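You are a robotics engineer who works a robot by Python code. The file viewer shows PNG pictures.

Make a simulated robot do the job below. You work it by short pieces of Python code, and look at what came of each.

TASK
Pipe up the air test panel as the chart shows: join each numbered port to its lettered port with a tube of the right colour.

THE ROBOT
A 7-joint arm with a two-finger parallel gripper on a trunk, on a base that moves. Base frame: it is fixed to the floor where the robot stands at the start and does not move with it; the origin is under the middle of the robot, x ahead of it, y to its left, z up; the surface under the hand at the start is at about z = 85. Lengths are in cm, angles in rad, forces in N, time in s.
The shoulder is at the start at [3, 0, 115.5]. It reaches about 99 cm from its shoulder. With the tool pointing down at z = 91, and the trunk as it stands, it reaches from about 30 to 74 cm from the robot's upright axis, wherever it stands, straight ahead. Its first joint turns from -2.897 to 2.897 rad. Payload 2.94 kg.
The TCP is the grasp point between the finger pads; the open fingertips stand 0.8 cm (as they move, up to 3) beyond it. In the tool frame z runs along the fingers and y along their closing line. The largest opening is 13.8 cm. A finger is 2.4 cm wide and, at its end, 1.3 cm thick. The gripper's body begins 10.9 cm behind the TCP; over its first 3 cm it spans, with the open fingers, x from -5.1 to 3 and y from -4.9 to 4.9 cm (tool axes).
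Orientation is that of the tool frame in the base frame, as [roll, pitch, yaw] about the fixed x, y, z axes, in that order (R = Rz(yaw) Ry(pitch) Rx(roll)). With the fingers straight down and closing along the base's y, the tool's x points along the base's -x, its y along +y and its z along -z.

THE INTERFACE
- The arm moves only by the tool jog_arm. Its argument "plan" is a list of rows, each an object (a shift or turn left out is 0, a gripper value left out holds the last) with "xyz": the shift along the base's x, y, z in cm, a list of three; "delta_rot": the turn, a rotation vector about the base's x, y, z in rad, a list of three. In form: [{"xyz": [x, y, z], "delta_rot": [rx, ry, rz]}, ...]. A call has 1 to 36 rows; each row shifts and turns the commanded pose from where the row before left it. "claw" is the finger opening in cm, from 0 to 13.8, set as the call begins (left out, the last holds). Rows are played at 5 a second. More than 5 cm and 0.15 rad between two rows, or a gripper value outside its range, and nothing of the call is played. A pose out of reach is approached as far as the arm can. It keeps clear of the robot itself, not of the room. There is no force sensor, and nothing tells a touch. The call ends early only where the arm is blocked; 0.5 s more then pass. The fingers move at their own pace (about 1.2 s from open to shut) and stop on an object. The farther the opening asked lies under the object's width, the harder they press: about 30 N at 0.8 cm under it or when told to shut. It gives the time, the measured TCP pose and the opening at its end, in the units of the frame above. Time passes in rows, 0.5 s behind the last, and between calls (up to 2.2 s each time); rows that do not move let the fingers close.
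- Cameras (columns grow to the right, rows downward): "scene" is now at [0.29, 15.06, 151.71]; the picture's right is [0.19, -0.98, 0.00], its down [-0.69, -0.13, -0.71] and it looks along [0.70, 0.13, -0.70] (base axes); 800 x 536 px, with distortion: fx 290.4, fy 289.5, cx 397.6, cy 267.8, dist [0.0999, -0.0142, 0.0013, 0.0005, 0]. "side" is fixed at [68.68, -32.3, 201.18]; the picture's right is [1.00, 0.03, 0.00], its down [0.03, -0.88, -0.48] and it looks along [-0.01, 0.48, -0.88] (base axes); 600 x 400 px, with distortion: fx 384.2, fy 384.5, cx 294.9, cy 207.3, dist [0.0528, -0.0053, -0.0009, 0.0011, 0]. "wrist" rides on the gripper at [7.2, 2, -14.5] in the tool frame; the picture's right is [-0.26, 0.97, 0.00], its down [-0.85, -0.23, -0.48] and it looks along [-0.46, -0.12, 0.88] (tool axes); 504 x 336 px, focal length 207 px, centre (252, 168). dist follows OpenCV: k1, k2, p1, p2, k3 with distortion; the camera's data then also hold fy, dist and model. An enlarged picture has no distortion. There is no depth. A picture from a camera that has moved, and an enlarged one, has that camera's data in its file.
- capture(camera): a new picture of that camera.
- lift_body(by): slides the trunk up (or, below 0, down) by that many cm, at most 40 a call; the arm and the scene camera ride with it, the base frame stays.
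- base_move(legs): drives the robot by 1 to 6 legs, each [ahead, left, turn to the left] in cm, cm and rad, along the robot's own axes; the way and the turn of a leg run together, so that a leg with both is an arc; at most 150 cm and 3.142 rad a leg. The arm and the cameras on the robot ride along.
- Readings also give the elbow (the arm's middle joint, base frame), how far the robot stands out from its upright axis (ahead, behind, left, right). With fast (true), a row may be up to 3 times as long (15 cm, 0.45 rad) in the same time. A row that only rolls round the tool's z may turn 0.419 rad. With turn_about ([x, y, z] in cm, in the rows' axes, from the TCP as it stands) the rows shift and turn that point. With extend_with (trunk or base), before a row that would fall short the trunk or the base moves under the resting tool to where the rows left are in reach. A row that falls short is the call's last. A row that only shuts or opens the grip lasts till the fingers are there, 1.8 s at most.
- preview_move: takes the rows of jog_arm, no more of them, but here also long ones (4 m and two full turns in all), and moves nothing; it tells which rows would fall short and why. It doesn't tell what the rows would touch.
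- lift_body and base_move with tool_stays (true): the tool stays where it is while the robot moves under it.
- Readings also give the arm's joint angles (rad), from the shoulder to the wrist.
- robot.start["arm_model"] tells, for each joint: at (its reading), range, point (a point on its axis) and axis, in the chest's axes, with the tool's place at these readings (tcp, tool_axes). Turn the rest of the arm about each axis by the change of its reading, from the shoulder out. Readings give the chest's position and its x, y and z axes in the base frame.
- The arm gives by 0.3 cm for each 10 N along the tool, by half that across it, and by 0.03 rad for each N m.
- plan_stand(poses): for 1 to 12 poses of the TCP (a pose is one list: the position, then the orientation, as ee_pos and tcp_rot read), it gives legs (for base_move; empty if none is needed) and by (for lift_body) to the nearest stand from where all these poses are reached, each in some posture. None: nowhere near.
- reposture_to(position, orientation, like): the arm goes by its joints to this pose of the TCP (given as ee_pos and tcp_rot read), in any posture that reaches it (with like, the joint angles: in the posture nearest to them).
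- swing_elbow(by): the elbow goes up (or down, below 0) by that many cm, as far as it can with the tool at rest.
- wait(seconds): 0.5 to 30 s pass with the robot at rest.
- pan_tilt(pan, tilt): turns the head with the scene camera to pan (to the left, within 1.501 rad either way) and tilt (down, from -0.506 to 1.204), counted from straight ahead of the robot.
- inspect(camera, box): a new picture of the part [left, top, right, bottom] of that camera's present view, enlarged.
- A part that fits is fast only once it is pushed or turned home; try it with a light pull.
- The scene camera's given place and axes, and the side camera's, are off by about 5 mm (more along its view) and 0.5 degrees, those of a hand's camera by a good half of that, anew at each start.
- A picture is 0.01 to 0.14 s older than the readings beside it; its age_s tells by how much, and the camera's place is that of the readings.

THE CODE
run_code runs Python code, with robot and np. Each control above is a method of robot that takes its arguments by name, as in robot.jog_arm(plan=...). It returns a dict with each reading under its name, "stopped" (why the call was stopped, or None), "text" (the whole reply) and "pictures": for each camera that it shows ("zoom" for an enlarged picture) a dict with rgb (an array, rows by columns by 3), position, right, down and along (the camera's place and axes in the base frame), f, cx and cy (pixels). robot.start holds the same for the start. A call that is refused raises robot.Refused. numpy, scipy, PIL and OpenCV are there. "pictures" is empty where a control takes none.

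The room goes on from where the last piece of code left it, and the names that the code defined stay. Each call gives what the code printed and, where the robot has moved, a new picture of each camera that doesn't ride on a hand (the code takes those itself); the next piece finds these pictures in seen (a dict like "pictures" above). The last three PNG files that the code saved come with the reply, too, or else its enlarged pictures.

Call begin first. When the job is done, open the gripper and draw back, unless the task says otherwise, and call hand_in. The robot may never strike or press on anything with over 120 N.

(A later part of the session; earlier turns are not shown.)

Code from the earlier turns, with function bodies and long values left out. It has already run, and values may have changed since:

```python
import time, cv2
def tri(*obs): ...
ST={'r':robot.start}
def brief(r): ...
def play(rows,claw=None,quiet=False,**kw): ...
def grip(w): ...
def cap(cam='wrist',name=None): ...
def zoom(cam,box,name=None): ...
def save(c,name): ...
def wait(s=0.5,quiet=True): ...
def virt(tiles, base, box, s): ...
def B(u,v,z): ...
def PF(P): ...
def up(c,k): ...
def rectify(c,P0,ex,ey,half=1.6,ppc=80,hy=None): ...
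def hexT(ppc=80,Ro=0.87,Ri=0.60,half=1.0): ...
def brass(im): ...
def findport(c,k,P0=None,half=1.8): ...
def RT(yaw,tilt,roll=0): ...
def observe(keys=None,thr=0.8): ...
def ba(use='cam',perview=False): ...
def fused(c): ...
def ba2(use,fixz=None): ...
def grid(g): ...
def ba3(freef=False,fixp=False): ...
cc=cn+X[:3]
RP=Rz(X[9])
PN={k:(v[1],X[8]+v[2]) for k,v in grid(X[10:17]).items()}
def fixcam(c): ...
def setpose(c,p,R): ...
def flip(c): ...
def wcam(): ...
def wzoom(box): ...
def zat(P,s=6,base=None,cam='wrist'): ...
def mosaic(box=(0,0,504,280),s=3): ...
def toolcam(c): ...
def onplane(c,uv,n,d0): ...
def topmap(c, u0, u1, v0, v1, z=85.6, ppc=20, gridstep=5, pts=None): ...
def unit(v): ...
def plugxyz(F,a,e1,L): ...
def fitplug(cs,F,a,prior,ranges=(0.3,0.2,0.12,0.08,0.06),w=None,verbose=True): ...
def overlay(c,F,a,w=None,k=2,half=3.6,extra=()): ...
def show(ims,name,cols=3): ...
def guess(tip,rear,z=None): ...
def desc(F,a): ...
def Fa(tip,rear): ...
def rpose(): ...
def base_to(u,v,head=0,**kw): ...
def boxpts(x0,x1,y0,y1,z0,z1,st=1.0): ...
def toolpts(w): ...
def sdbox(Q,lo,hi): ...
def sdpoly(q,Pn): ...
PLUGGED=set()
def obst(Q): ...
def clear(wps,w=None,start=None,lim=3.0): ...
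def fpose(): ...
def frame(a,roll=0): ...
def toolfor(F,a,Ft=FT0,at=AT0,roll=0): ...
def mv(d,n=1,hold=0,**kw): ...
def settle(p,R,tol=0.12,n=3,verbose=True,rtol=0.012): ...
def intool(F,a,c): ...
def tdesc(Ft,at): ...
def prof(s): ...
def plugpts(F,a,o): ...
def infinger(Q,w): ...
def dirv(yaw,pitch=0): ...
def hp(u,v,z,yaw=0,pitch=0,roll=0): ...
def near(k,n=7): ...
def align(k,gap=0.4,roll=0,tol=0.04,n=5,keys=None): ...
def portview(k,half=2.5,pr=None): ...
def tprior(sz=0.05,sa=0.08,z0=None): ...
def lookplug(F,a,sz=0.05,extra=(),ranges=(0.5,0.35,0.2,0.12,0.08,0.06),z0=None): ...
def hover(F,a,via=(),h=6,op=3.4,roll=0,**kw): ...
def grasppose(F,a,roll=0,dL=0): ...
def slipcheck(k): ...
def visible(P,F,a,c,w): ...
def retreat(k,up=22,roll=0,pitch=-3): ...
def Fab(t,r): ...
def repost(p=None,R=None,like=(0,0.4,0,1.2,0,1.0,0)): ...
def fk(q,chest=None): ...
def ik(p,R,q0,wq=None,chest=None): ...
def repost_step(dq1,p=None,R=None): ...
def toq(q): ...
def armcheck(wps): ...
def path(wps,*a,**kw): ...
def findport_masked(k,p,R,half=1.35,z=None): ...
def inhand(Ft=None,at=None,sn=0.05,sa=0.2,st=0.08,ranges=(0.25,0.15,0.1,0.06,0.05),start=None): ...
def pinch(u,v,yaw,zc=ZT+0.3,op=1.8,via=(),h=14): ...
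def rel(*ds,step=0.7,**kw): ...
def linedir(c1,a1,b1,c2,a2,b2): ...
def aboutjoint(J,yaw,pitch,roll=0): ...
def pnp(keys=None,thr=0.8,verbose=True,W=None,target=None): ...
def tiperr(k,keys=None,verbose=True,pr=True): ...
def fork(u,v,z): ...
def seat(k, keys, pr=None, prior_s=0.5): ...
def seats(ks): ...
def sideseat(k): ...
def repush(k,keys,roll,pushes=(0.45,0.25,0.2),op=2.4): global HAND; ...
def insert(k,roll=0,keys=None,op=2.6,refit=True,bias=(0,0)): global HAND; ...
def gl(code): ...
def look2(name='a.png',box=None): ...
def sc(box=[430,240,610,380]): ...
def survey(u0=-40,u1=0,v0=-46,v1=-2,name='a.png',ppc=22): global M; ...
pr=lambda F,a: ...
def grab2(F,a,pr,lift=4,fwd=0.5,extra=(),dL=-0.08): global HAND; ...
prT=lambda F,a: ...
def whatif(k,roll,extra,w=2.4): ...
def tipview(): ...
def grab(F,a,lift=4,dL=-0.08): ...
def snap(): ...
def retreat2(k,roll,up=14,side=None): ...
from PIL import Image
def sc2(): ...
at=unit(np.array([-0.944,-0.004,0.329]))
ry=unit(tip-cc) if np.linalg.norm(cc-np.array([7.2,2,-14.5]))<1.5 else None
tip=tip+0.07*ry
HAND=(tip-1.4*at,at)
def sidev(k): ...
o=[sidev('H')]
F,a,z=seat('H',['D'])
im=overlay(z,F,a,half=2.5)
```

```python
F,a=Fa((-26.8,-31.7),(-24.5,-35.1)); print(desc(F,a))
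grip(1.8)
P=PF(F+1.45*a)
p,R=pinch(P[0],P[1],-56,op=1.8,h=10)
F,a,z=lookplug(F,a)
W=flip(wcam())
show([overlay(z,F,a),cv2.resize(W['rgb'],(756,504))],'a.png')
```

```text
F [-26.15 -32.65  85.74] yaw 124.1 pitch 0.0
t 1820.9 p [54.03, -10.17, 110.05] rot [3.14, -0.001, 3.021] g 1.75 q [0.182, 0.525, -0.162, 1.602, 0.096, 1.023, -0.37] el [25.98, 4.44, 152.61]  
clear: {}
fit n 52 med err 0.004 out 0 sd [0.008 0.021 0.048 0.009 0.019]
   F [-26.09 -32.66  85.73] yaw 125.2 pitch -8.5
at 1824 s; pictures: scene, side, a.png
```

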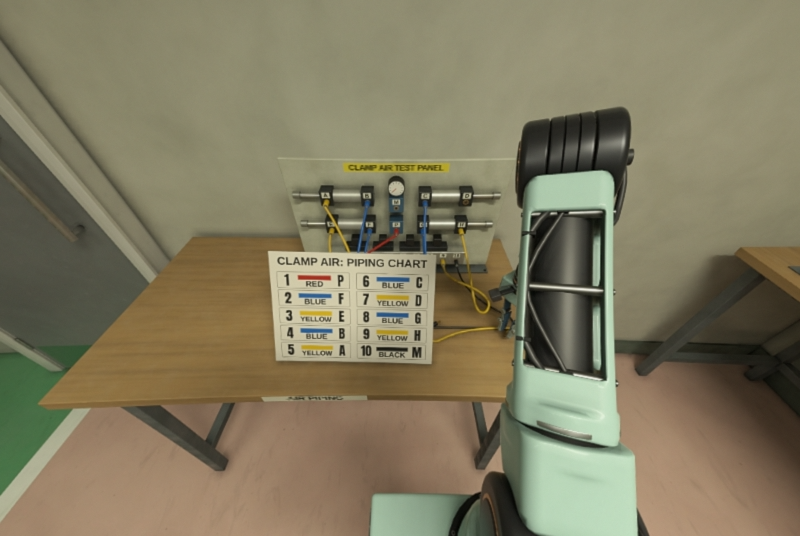

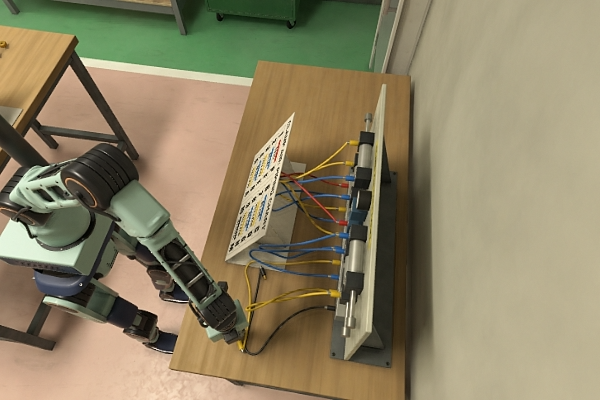

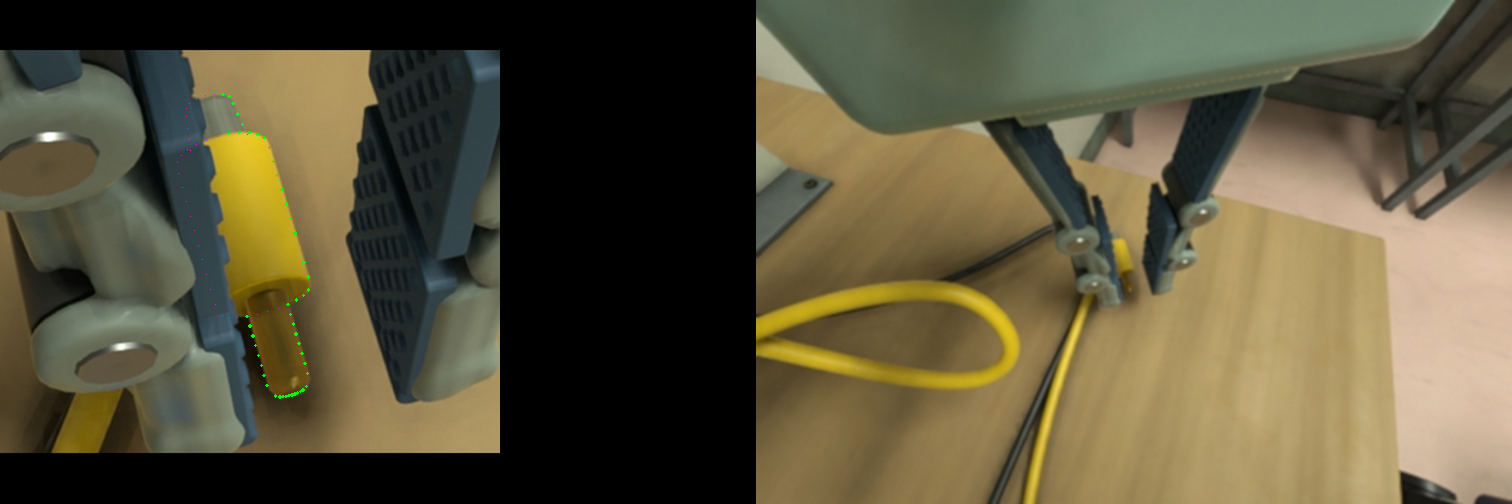

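```python
grip(1.4)
ah=unit(a*[1,1,0]); side=dirv(215,0)
R=RT(125.2-180,0); p=F+1.55*ah+0.2*side; p[2]=87.98
path([(p+[0,0,2.0],R),(p+[0,0,1.1],R)],step=0.7,quiet=True,check=None); settle(p+[0,0,1.1],R,tol=0.1)
o=[tipview()]
path([(p,R)],step=0.5,quiet=True,check=None); wait(0.5); print(PF(fpose()[0]),PF(p))
o.append(tipview()); o.append(cv2.resize(zat(F,14,cam='side')['rgb'],(504,336)))
show(o,'a.png')
```

```text
t 1824.9 p [50.52, -12.0, 90.63] rot [3.141, 0.003, 2.041] g 1.36 q [0.126, 0.833, -0.305, 1.768, 0.401, 0.599, 0.309] el [33.85, 3.08, 144.83]  
 err [ 0.1  -0.16 -0.05] [-6.  1.  2.]; err [-0.17  0.09  0.09] [-5.  2.  3.]; err [0.02 0.12 0.04] [-6.  3.  3.]; err [ 0.1  -0.13  0.1 ] [-6.  1.  3.];
[-27.36  -31.442  88.007] [-27.147 -31.509  87.98 ]
at 1829 s; pictures: scene, side, a.png
```

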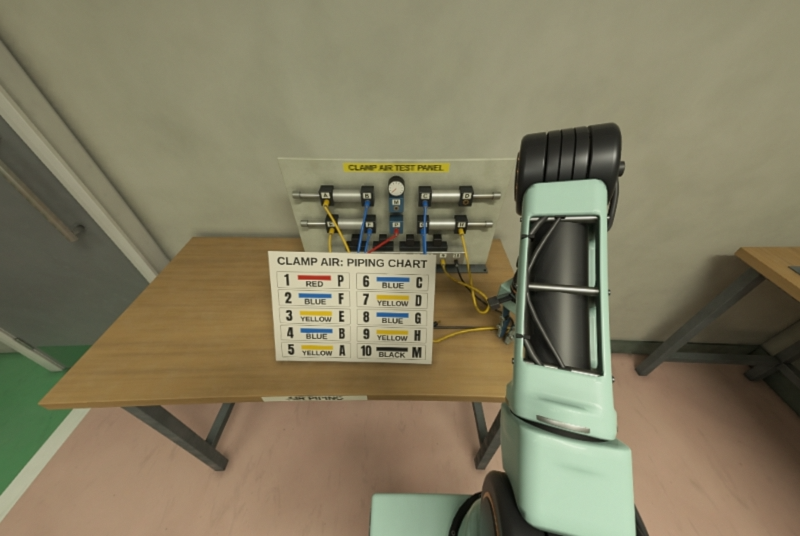

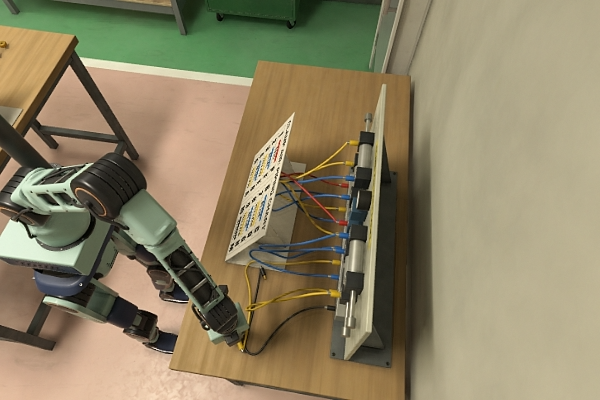

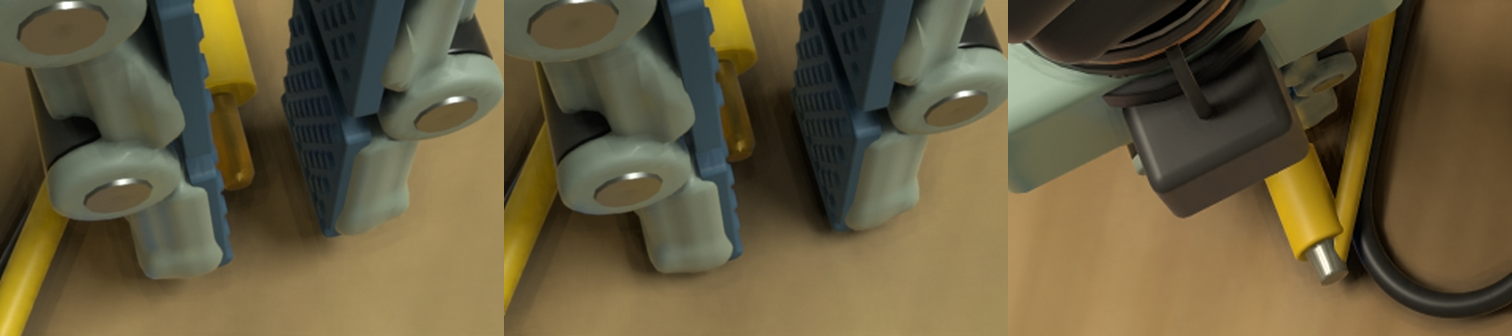

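```python
r=grip(0.3); wait(0.5); o=[tipview()]
if 0.45<ST['r']['grip_width']<0.75:
    def pinp(J,h,z=88.1): 
        p=B(J[0],J[1],z)+4.75*dirv(h,0); return p,RT(h-180,0)
    wps=[pinp((-24.4,-35.3),128),pinp((-24.6,-35.3),145),pinp((-24.9,-35.3),165),pinp((-25.6,-35.3),185),pinp((-26.8,-35.3),205)]
    path(wps,step=1.0,astep=0.1,quiet=True,check=None); wait(0.5); print(ST['r']['grip_width'])
    o.append(tipview()); o.append(cv2.resize(zoom('side',[220,300,300,370])['rgb'],(504,336)))
show(o,'a.png')
```

```text
t 1829.8 p [50.33, -11.77, 88.11] rot [-3.133, -0.003, 2.06] g 0.61 q [0.145, 0.888, -0.283, 1.756, 0.408, 0.562, 0.284] el [34.41, 2.79, 142.93]  
0.61
at 1834 s; pictures: scene, side, a.png
```

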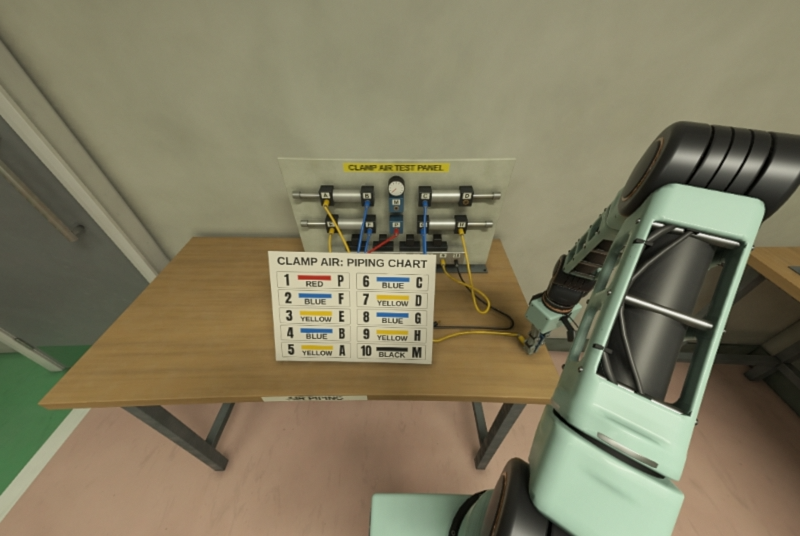

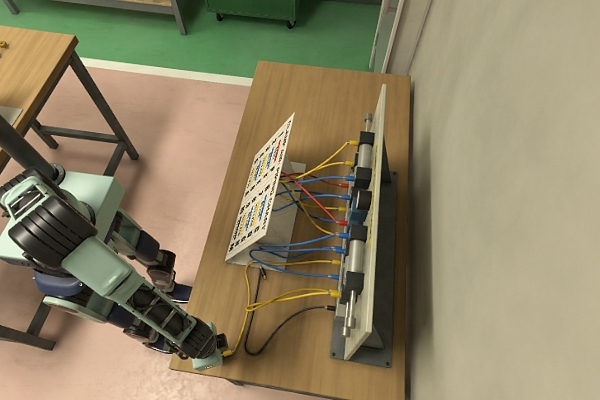

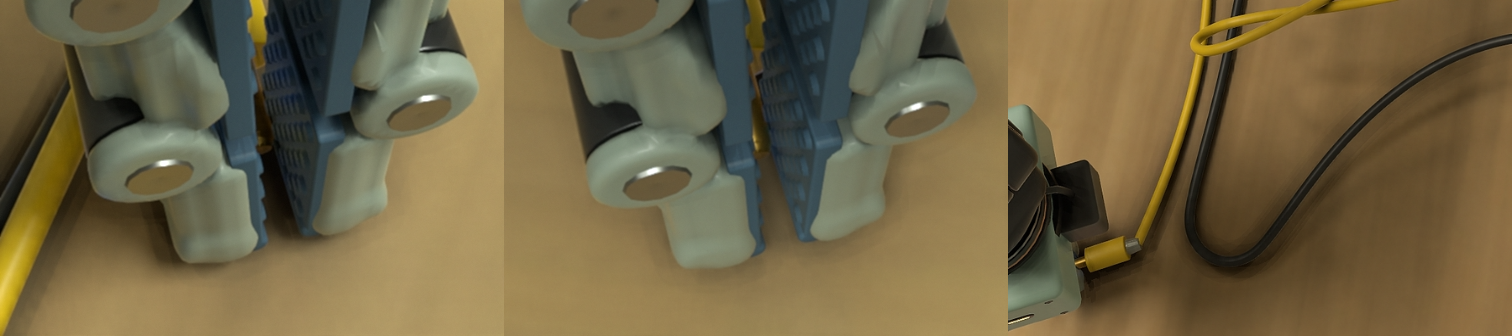

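```python
wps=[pinp((-28.2,-35.2),225),pinp((-29.5,-35.0),243),pinp((-30.3,-34.9),250,88.0)]
path(wps,step=1.0,astep=0.1,quiet=True,check=None); wait(2.5); print(ST['r']['grip_width'],ST['r'].get('joints'))
o=[cv2.resize(zoom('side',[200,300,290,380])['rgb'],(504,336)),cv2.resize(sc([480,290,600,380]),(504,336))]
grip(1.6); wait(1.0); o.append(tipview())
rel((0,0,4),step=1.0,check=None); wait(1.0)
o.append(cv2.resize(zoom('side',[200,300,290,380])['rgb'],(504,336))); o.append(cv2.resize(sc([480,290,600,380]),(504,336))); o.append(flip(wcam())['rgb'])
show(o,'a.png')
```

```text
0.61 None
t 1839.9 p [44.73, -19.04, 87.92] rot [3.14, -0.001, -2.035] g 1.6 q [0.733, 0.869, 0.237, 1.794, -0.368, 0.522, -1.48] el [26.02, -10.43, 143.97]
at 1843 s; pictures: scene, side, a.png
```

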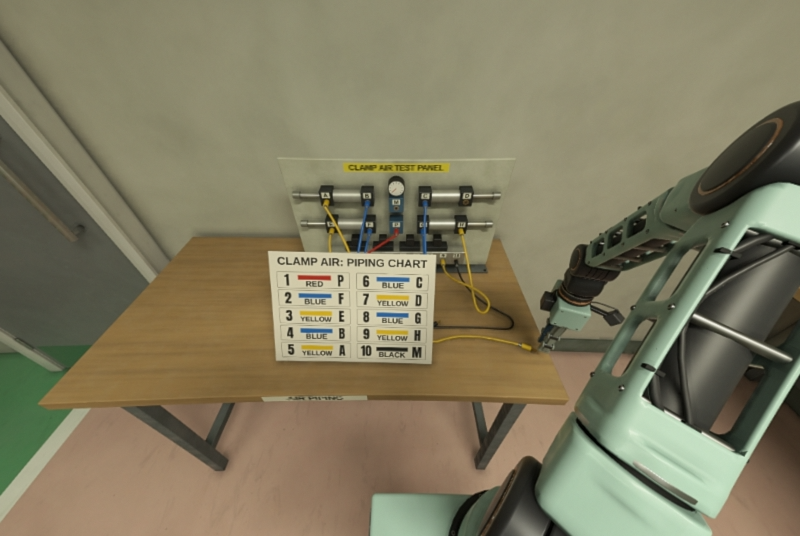

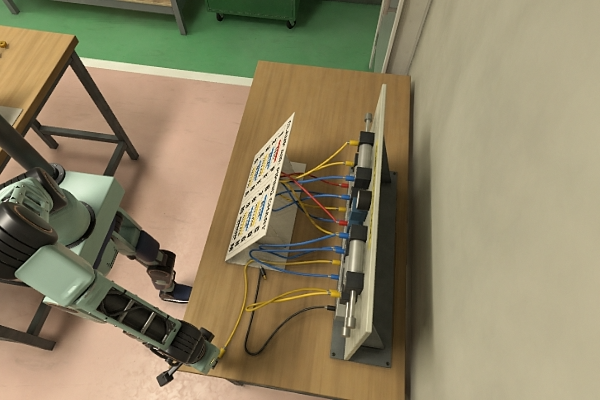

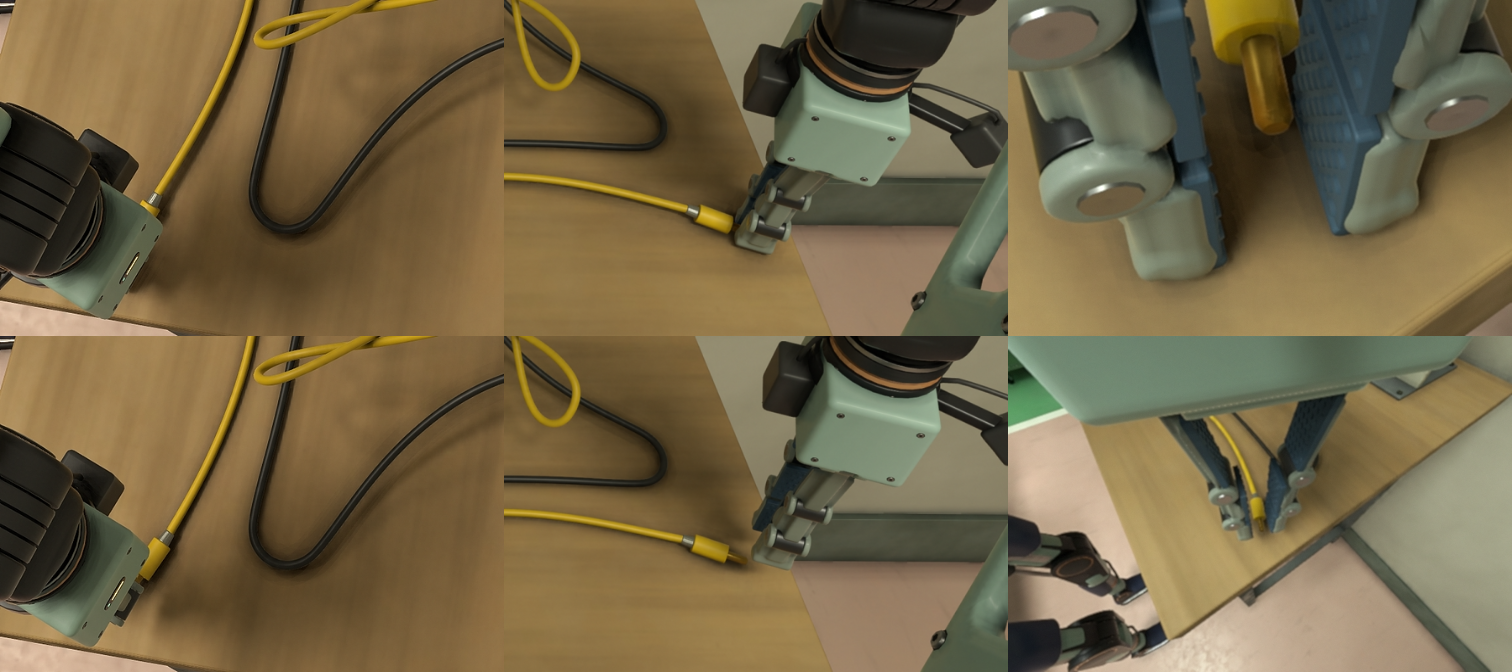

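```python
F,a=Fa((-31.4,-39.0),(-30,-35.2))
F,a,z=lookplug(F,a,ranges=(0.8,0.5,0.35,0.2,0.12,0.08,0.06))
cs=zoom('side',[230,280,310,333]); cz=zoom('scene',[450,270,530,323])
show([overlay(z,F,a)],'a.png'); save(cs,'b.png'); save(cz,'c.png')
p,R=toolfor(F,a); TP=toolpts(3.0)
for k_ in ('cam','body'):
    Q=PF(p+TP[k_]@R.T); print(k_,Q.min(0).round(1),Q.max(0).round(1))
clear([(p+[0,0,6],R),(p,R)],w=3.0,start=(p+[0,0,16],R))
```

```text
fit n 73 med err 0.004 out 1 sd [0.015 0.017 0.048 0.003 0.012]
   F [-30.96 -37.64  85.72] yaw -114.3 pitch -1.5
cam [-26.7 -29.5  98.4] [-19.5 -21.2 106.4]
body [-34.2 -38.   97.8] [-21.9 -25.4 107.4]
clear: {'tip-table': (0.17, 1), 'fing2-table': (2.38, 1)}
at 1843 s; pictures: a.png, b.png, c.png
```

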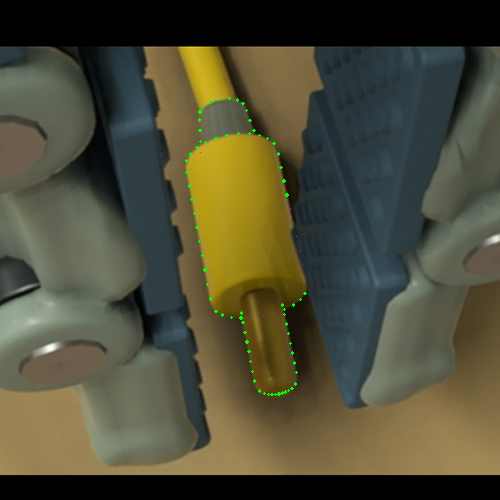

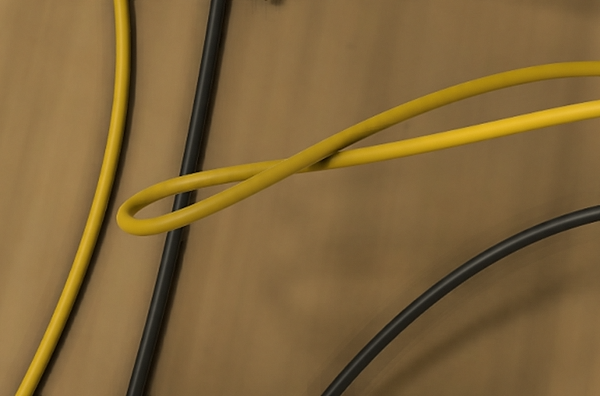

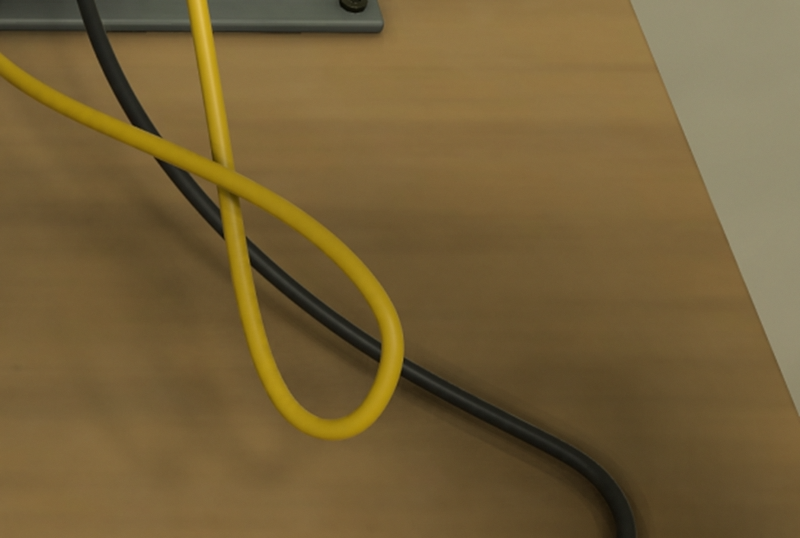

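```python
for s_,c_ in [((318,158),(228,180)),((123,217),(392,350)),((123,217),(380,400)),((123,217),(335,430)),((123,217),(290,410)),((170,222),(392,350)),((170,222),(370,295))]:
    P,res=tri((cs,s_),(cz,c_)); print(s_,c_,PF(P).round(1),res)
```

```text
(318, 158) (228, 180) [-17.  -22.2  96.1] [0.04, 0.04]
(123, 217) (392, 350) [-23.6 -25.5  96.3] [0.08, 0.08]
(123, 217) (380, 400) [-23.9 -25.3  94.7] [0.24, 0.24]
(123, 217) (335, 430) [-24.  -24.6  93.1] [0.1, 0.1]
(123, 217) (290, 410) [-23.7 -24.1  93.1] [0.77, 0.77]
(170, 222) (392, 350) [-22.3 -25.6  95.1] [0.57, 0.57]
(170, 222) (370, 295) [-21.8 -25.4  96.4] [0.04, 0.04]
at 1843 s; pictures: none, as the robot has not moved
```

```python
via=[(B(-32,-38,102),RT(70,0)),(B(-31,-37,106),RT(0,0)),(B(-31,-37,106),RT(-70,5))]
grip(3.0)
F,a,z=hover(F,a,via=via,op=3.0)
W=flip(wcam()); brief(ST['r'])
show([overlay(z,F,a),cv2.resize(W['rgb'],(756,504))],'a.png')
```

```text
t 1843.5 p [44.56, -18.98, 91.93] rot [-3.14, 0.002, -2.034] g 2.99 q [0.759, 0.78, 0.271, 1.817, -0.346, 0.588, -1.497] el [24.38, -9.43, 146.19]  
clear: {}
fit n 79 med err 0.006 out 0 sd [0.018 0.022 0.04  0.003 0.007]
   F [-30.76 -37.47  85.78] yaw -114.4 pitch 1.3
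t 1851.5 p [47.34, -15.65, 94.34] rot [3.137, 0.321, 1.021] g 2.99 q [-0.089, 0.817, -0.494, 1.792, 0.059, 0.644, 1.681] el [34.37, 9.02, 145.83]
at 1851 s; pictures: scene, side, a.png
```

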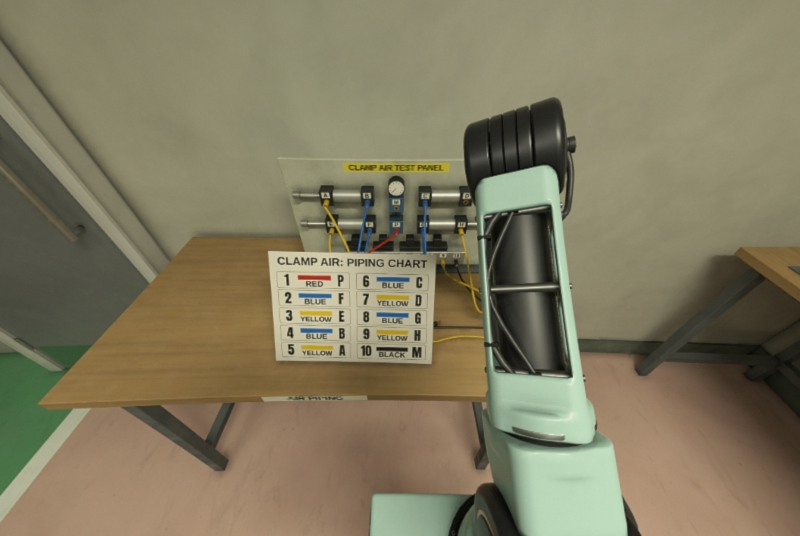

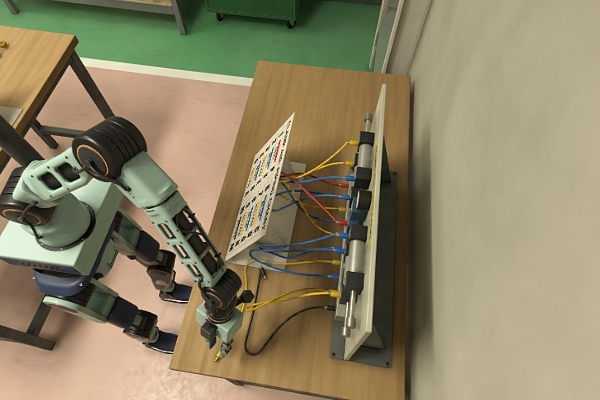

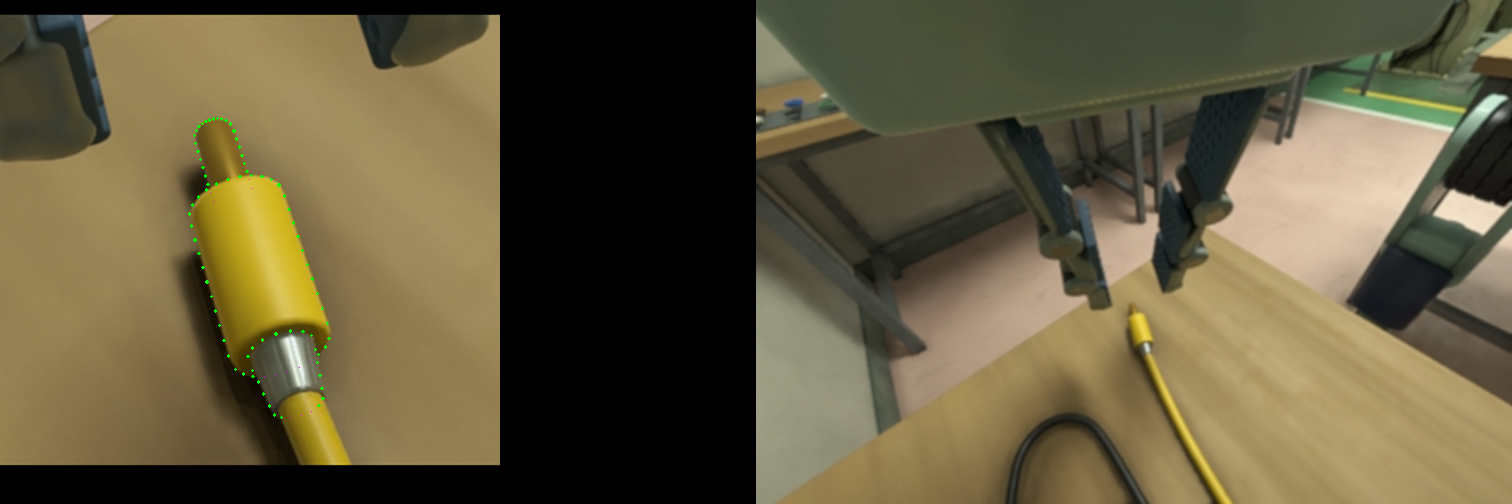

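```python
grab(F,a,lift=4)
print(HAND)
```

```text
fit n 77 med err 0.009 out 1 sd [0.025 0.03  0.039 0.003 0.006]
F [-30.82 -37.46  85.75] yaw -114.4 pitch 0.8
fit n 77 med err 0.009 out 0 sd [0.027 0.034 0.038 0.003 0.006]
F [-30.81 -37.43  85.72] yaw -114.6 pitch 0.6
   before closing Ft [-1.37  0.04  3.25] tilt 20.5 yaw -0.1
   grip 1.38
fit n 50 med err 0.01 out 3 sd [0.028 0.011 0.053 0.007 0.007]
Ft [-1.35  0.04  3.26] tilt 20.0 yaw 0.6 tip [-2.67  0.06  3.74]
(array([-1.352,  0.045,  3.263]), array([-0.94 ,  0.011,  0.341]))
at 1859 s; pictures: scene, side, a.png
```

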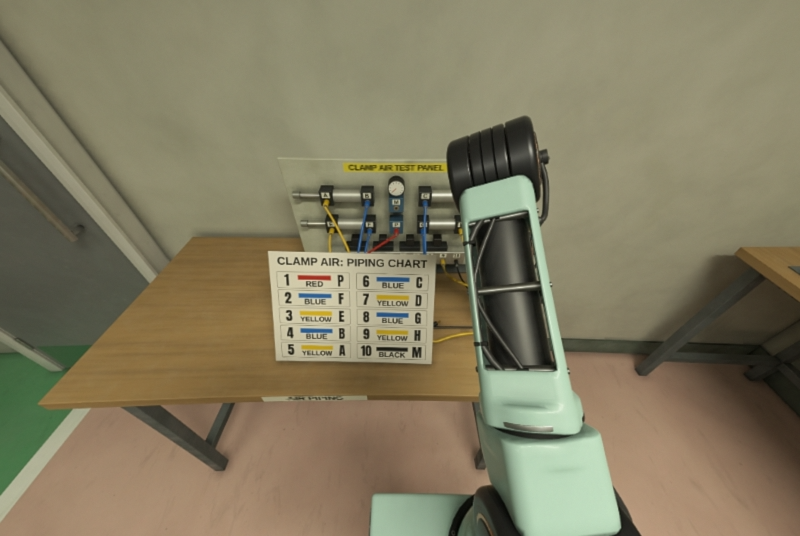

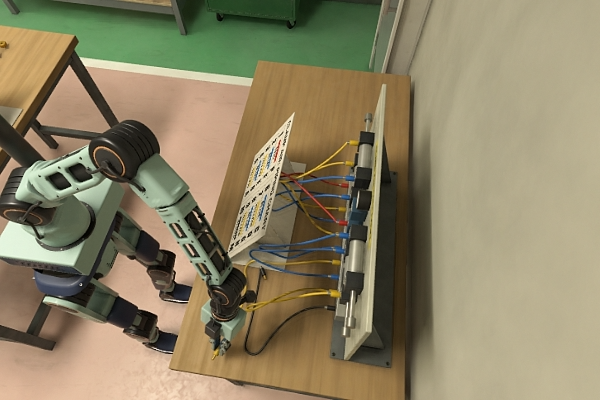

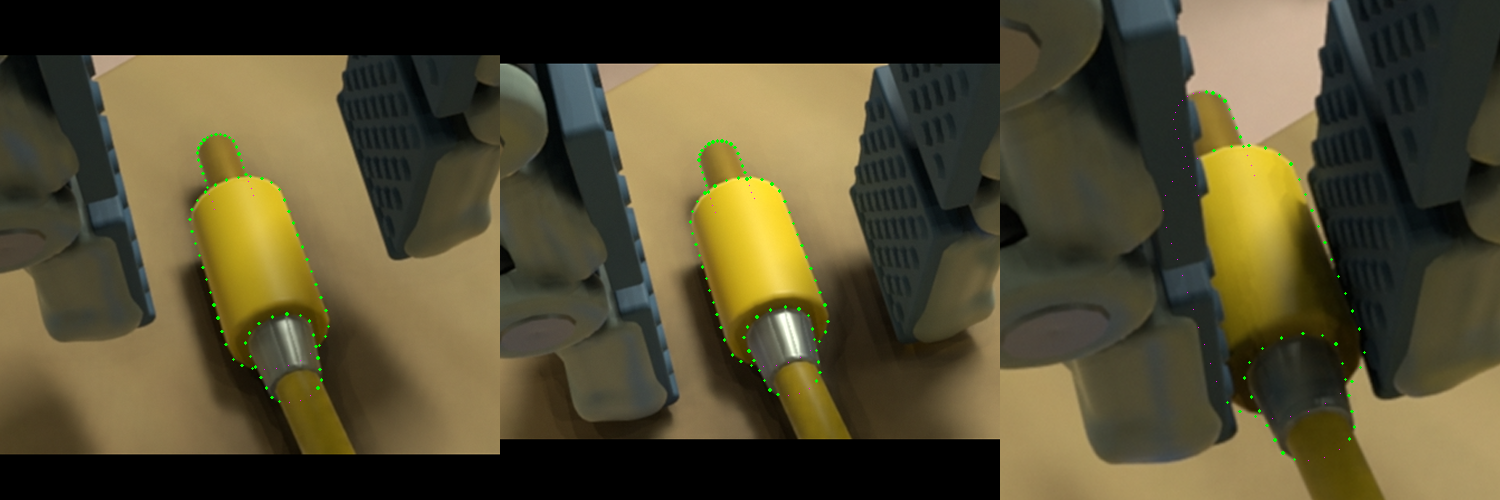

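```python
o=[]
def sc2(): o.append(cv2.resize(zoom('scene',[410,190,580,350])['rgb'],(450,302),interpolation=cv2.INTER_AREA))
path([hp(-31,-36,98,-108,8,0),hp(-30,-33,106,-92,15,0)],step=2,quiet=True,check=0.8); snap(); sc2()
path([hp(-26,-30.5,110.5,-68,15,0),hp(-20,-27.5,113,-42,12,0)],step=2,quiet=True,check=0.8); snap(); sc2()
show(o,'a.png',cols=2)
```

```text
clear: {}
arm: min q2 0.24 forearm-chart 9.0
clear: {}
at 1864 s; pictures: scene, side, a.png
```

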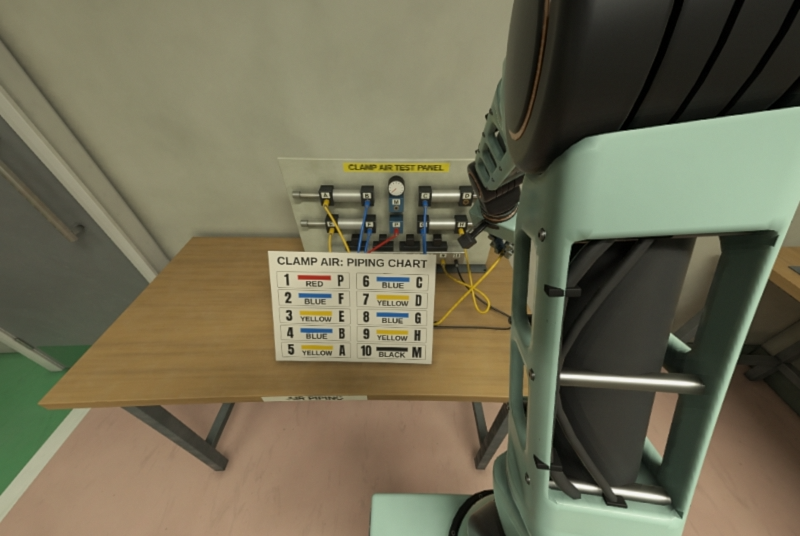

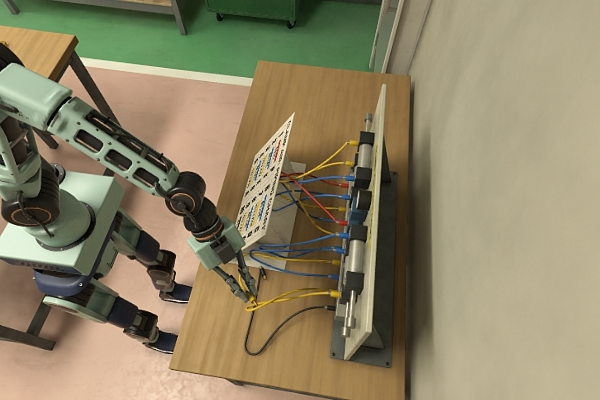

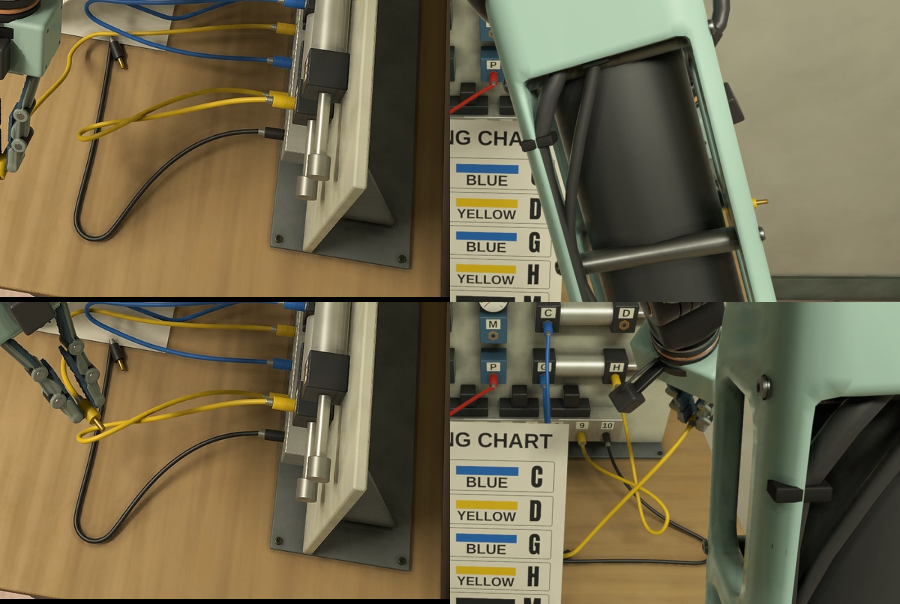

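```python
o=[]
path([hp(-12,-23.5,114.5,-18,8,0),hp(-5,-20.6,114.4,0,2,0),hp(-2.5,-20.5,114.1,0,0,0)],step=2,quiet=True,check=0.8); wait(0.5); snap(); sc2()
Ft,at,z=inhand(*ST['prior'],start=HAND); print(Ft,at)
e,p,R=tiperr('D',['M'],True); print()
zs=zat(p+R@HAND[0],14,cam='side'); im=rectify(zs,B(-1.5,*PN['D']),RP[:,0],-RP[:,1],3.0,100,1.5)
o+= [cv2.resize(overlay(z,Ft,at,half=2.5),(400,400)),im]
show(o,'a.png',cols=2)
```

```text
clear: {}
fit n 51 med err 0.011 out 0 sd [0.028 0.011 0.053 0.006 0.007]
Ft [-1.35  0.02  3.23] tilt 19.2 yaw -0.1 tip [-2.67  0.02  3.69]
[-1.347  0.018  3.234] [-0.944 -0.002  0.329]
pnp ['M', 'D'] d(uvz) [ 0.03  -0.049  0.062] rms 0.06
  tip [-0.8   0.02  0.11] y-0.0 p0.0 n 2
at 1868 s; pictures: scene, side, a.png
```

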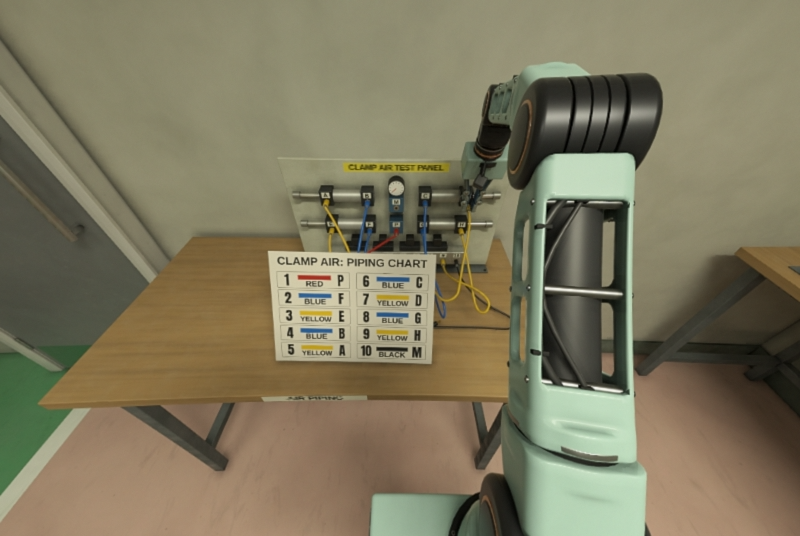

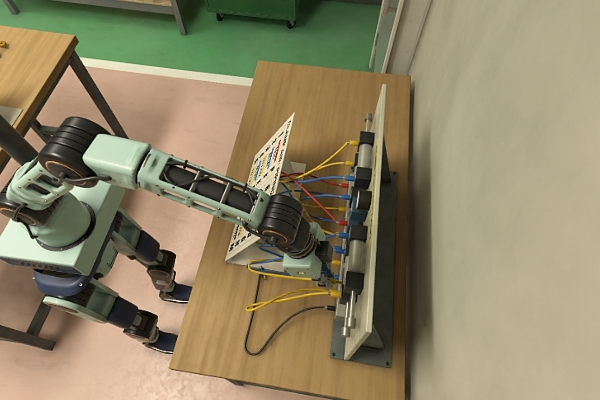

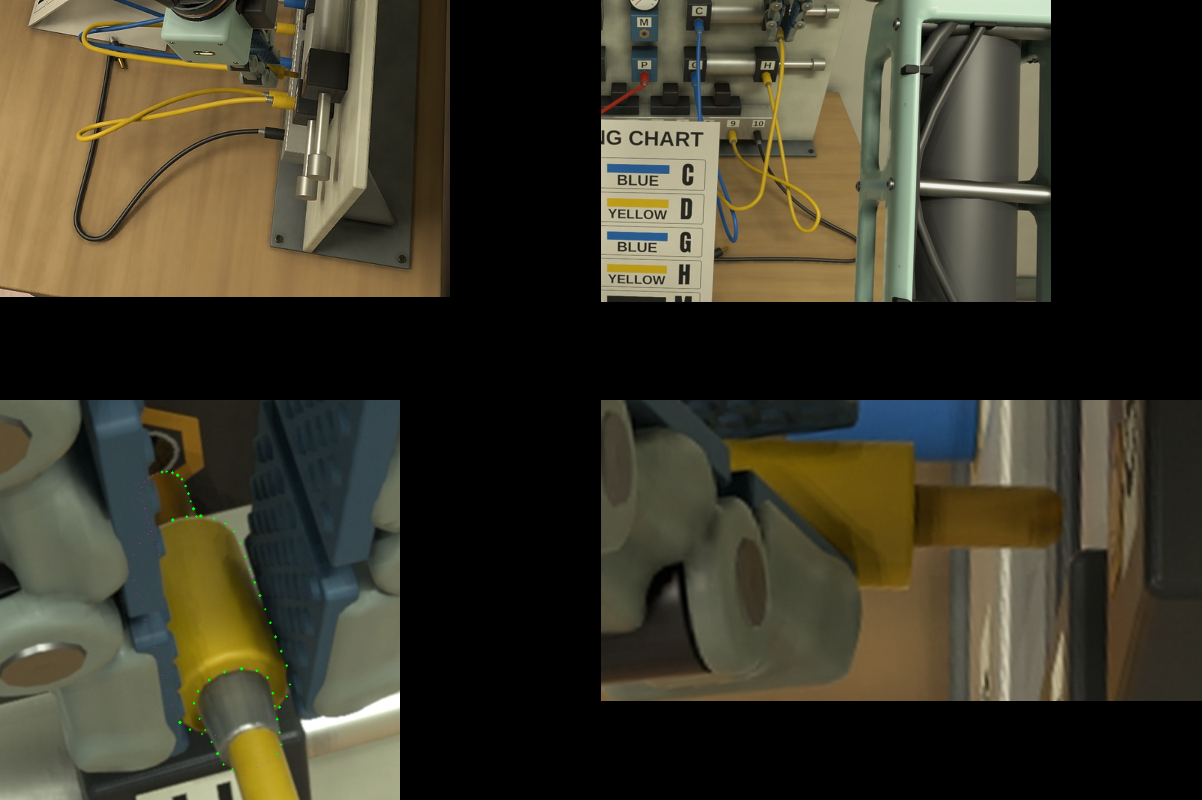

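```python
tip=Ft+1.4*at; ry=unit(tip-cc); tip=tip+0.18*ry; at=unit(np.array([-0.942,0,0.335])); HAND=(tip-1.4*at,at); print(HAND)
insert('D',0,keys=['M'],op=2.4,refit=False)
```

```text
(array([-1.436, -0.001,  3.383]), array([-0.942,  0.   ,  0.335]))
  tip [-0.4  -0.01 -0.01] y-0.2 p-0.1 n 2 tries 1 port seen at [ 0.    0.01 -0.  ] 0.97
  tip [-0.15 -0.02 -0.02] y-0.2 p-0.1 n 2   lag 0.05
  tip [ 0.18  0.05 -0.19] y-0.2 p-0.1 n 1   lag 0.02
  tip [ 0.29 -0.02 -0.16] y-0.3 p-0.4 n 1   lag 0.20
  tip [ 0.75  0.01 -0.13] y-0.2 p-0.7 n 1   lag 0.35 slip 0.04
  tip [ 0.96 -0.01 -0.02] y-0.1 p-1.1 n 1   lag 0.59 slip 0.02
  tip [ 1.28 -0.02  0.01] y-0.3 p-0.9 n 1   lag 0.62 slip -0.01
  tip [ 1.44  0.04 -0.06] y-0.2 p-1.0 n 1   lag 0.71 slip 0.02
  tip [ 1.41  0.04 -0.01] y-0.3 p0.1 n 1   pull test: moved -0.03
seat D F [  0.16 -20.49 114.  ] yaw -0.3 pitch 3.6
PLUGGED ['1', '10', '2', '3', '4', '5', '6', '7', '8', '9', 'A', 'B', 'C', 'D', 'E', 'F', 'G', 'H', 'P']
at 1876 s; pictures: scene, side, a.png
```

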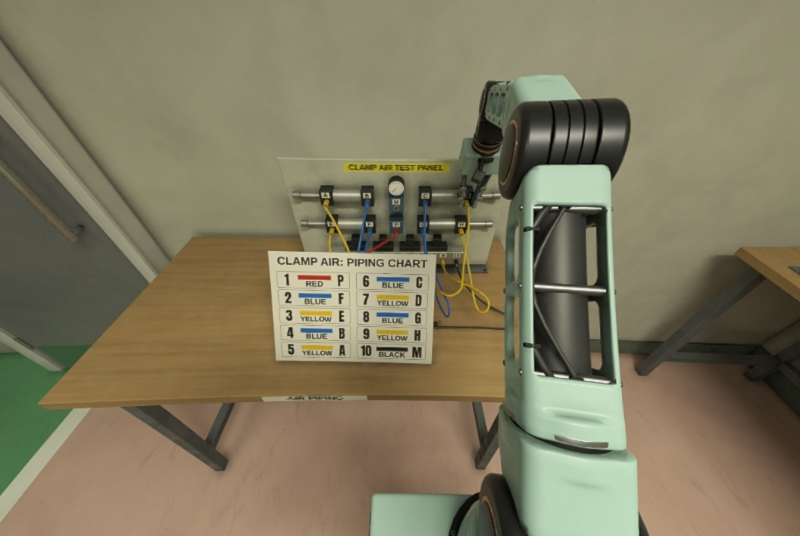

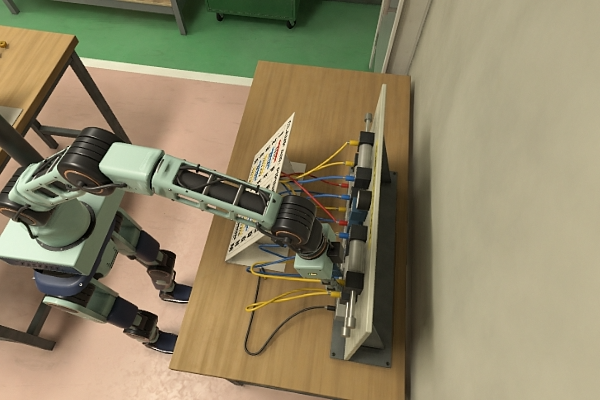

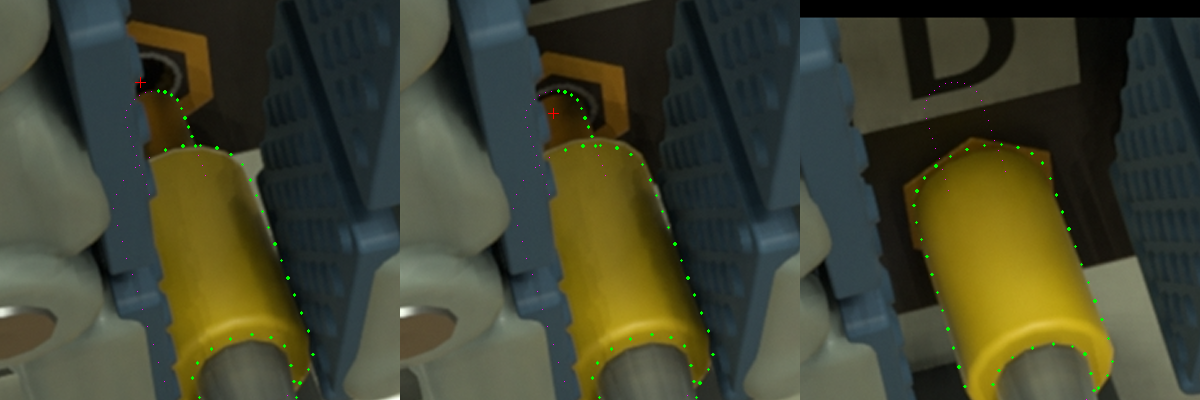

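```python
show([sidev('D'),sidev('H'),sidev('C'),sidev('9')],'a.png',cols=2)
```

```text
at 1876 s; pictures: a.png
```

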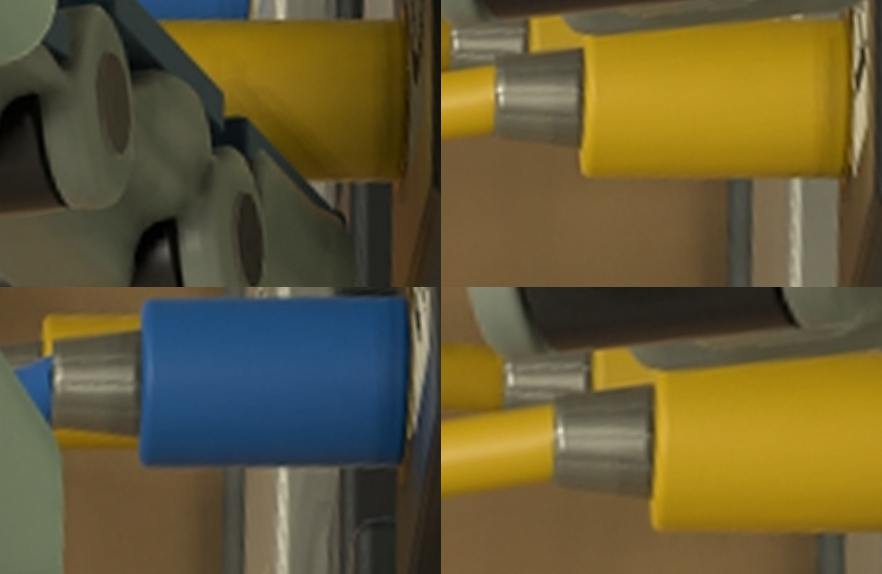

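```python
retreat('D',up=7,roll=0)
path([(B(-12,-31,122),RT(0,5)),(B(-22,-33,112),RT(0,0)),(B(-24,-31,110),RT(0,0))],quiet=True,check=0.5)
grip(13.8); wait(0.5)
survey(-44,-2,-46,-2)
Image.fromarray(zoom('side',[220,240,380,380])['rgb']).save('b.png')
Image.fromarray(zoom('scene',[400,190,560,350])['rgb']).save('c.png')
```

```text
clear: {}
clear: {}
t 1881.4 p [53.32, -11.66, 109.89] rot [-3.141, -0.001, 3.022] g 13.78 q [0.288, 0.525, -0.063, 1.6, 0.037, 1.019, -0.358] el [25.29, 2.7, 152.47]
at 1882 s; pictures: scene, side, a.png, b.png, c.png
```

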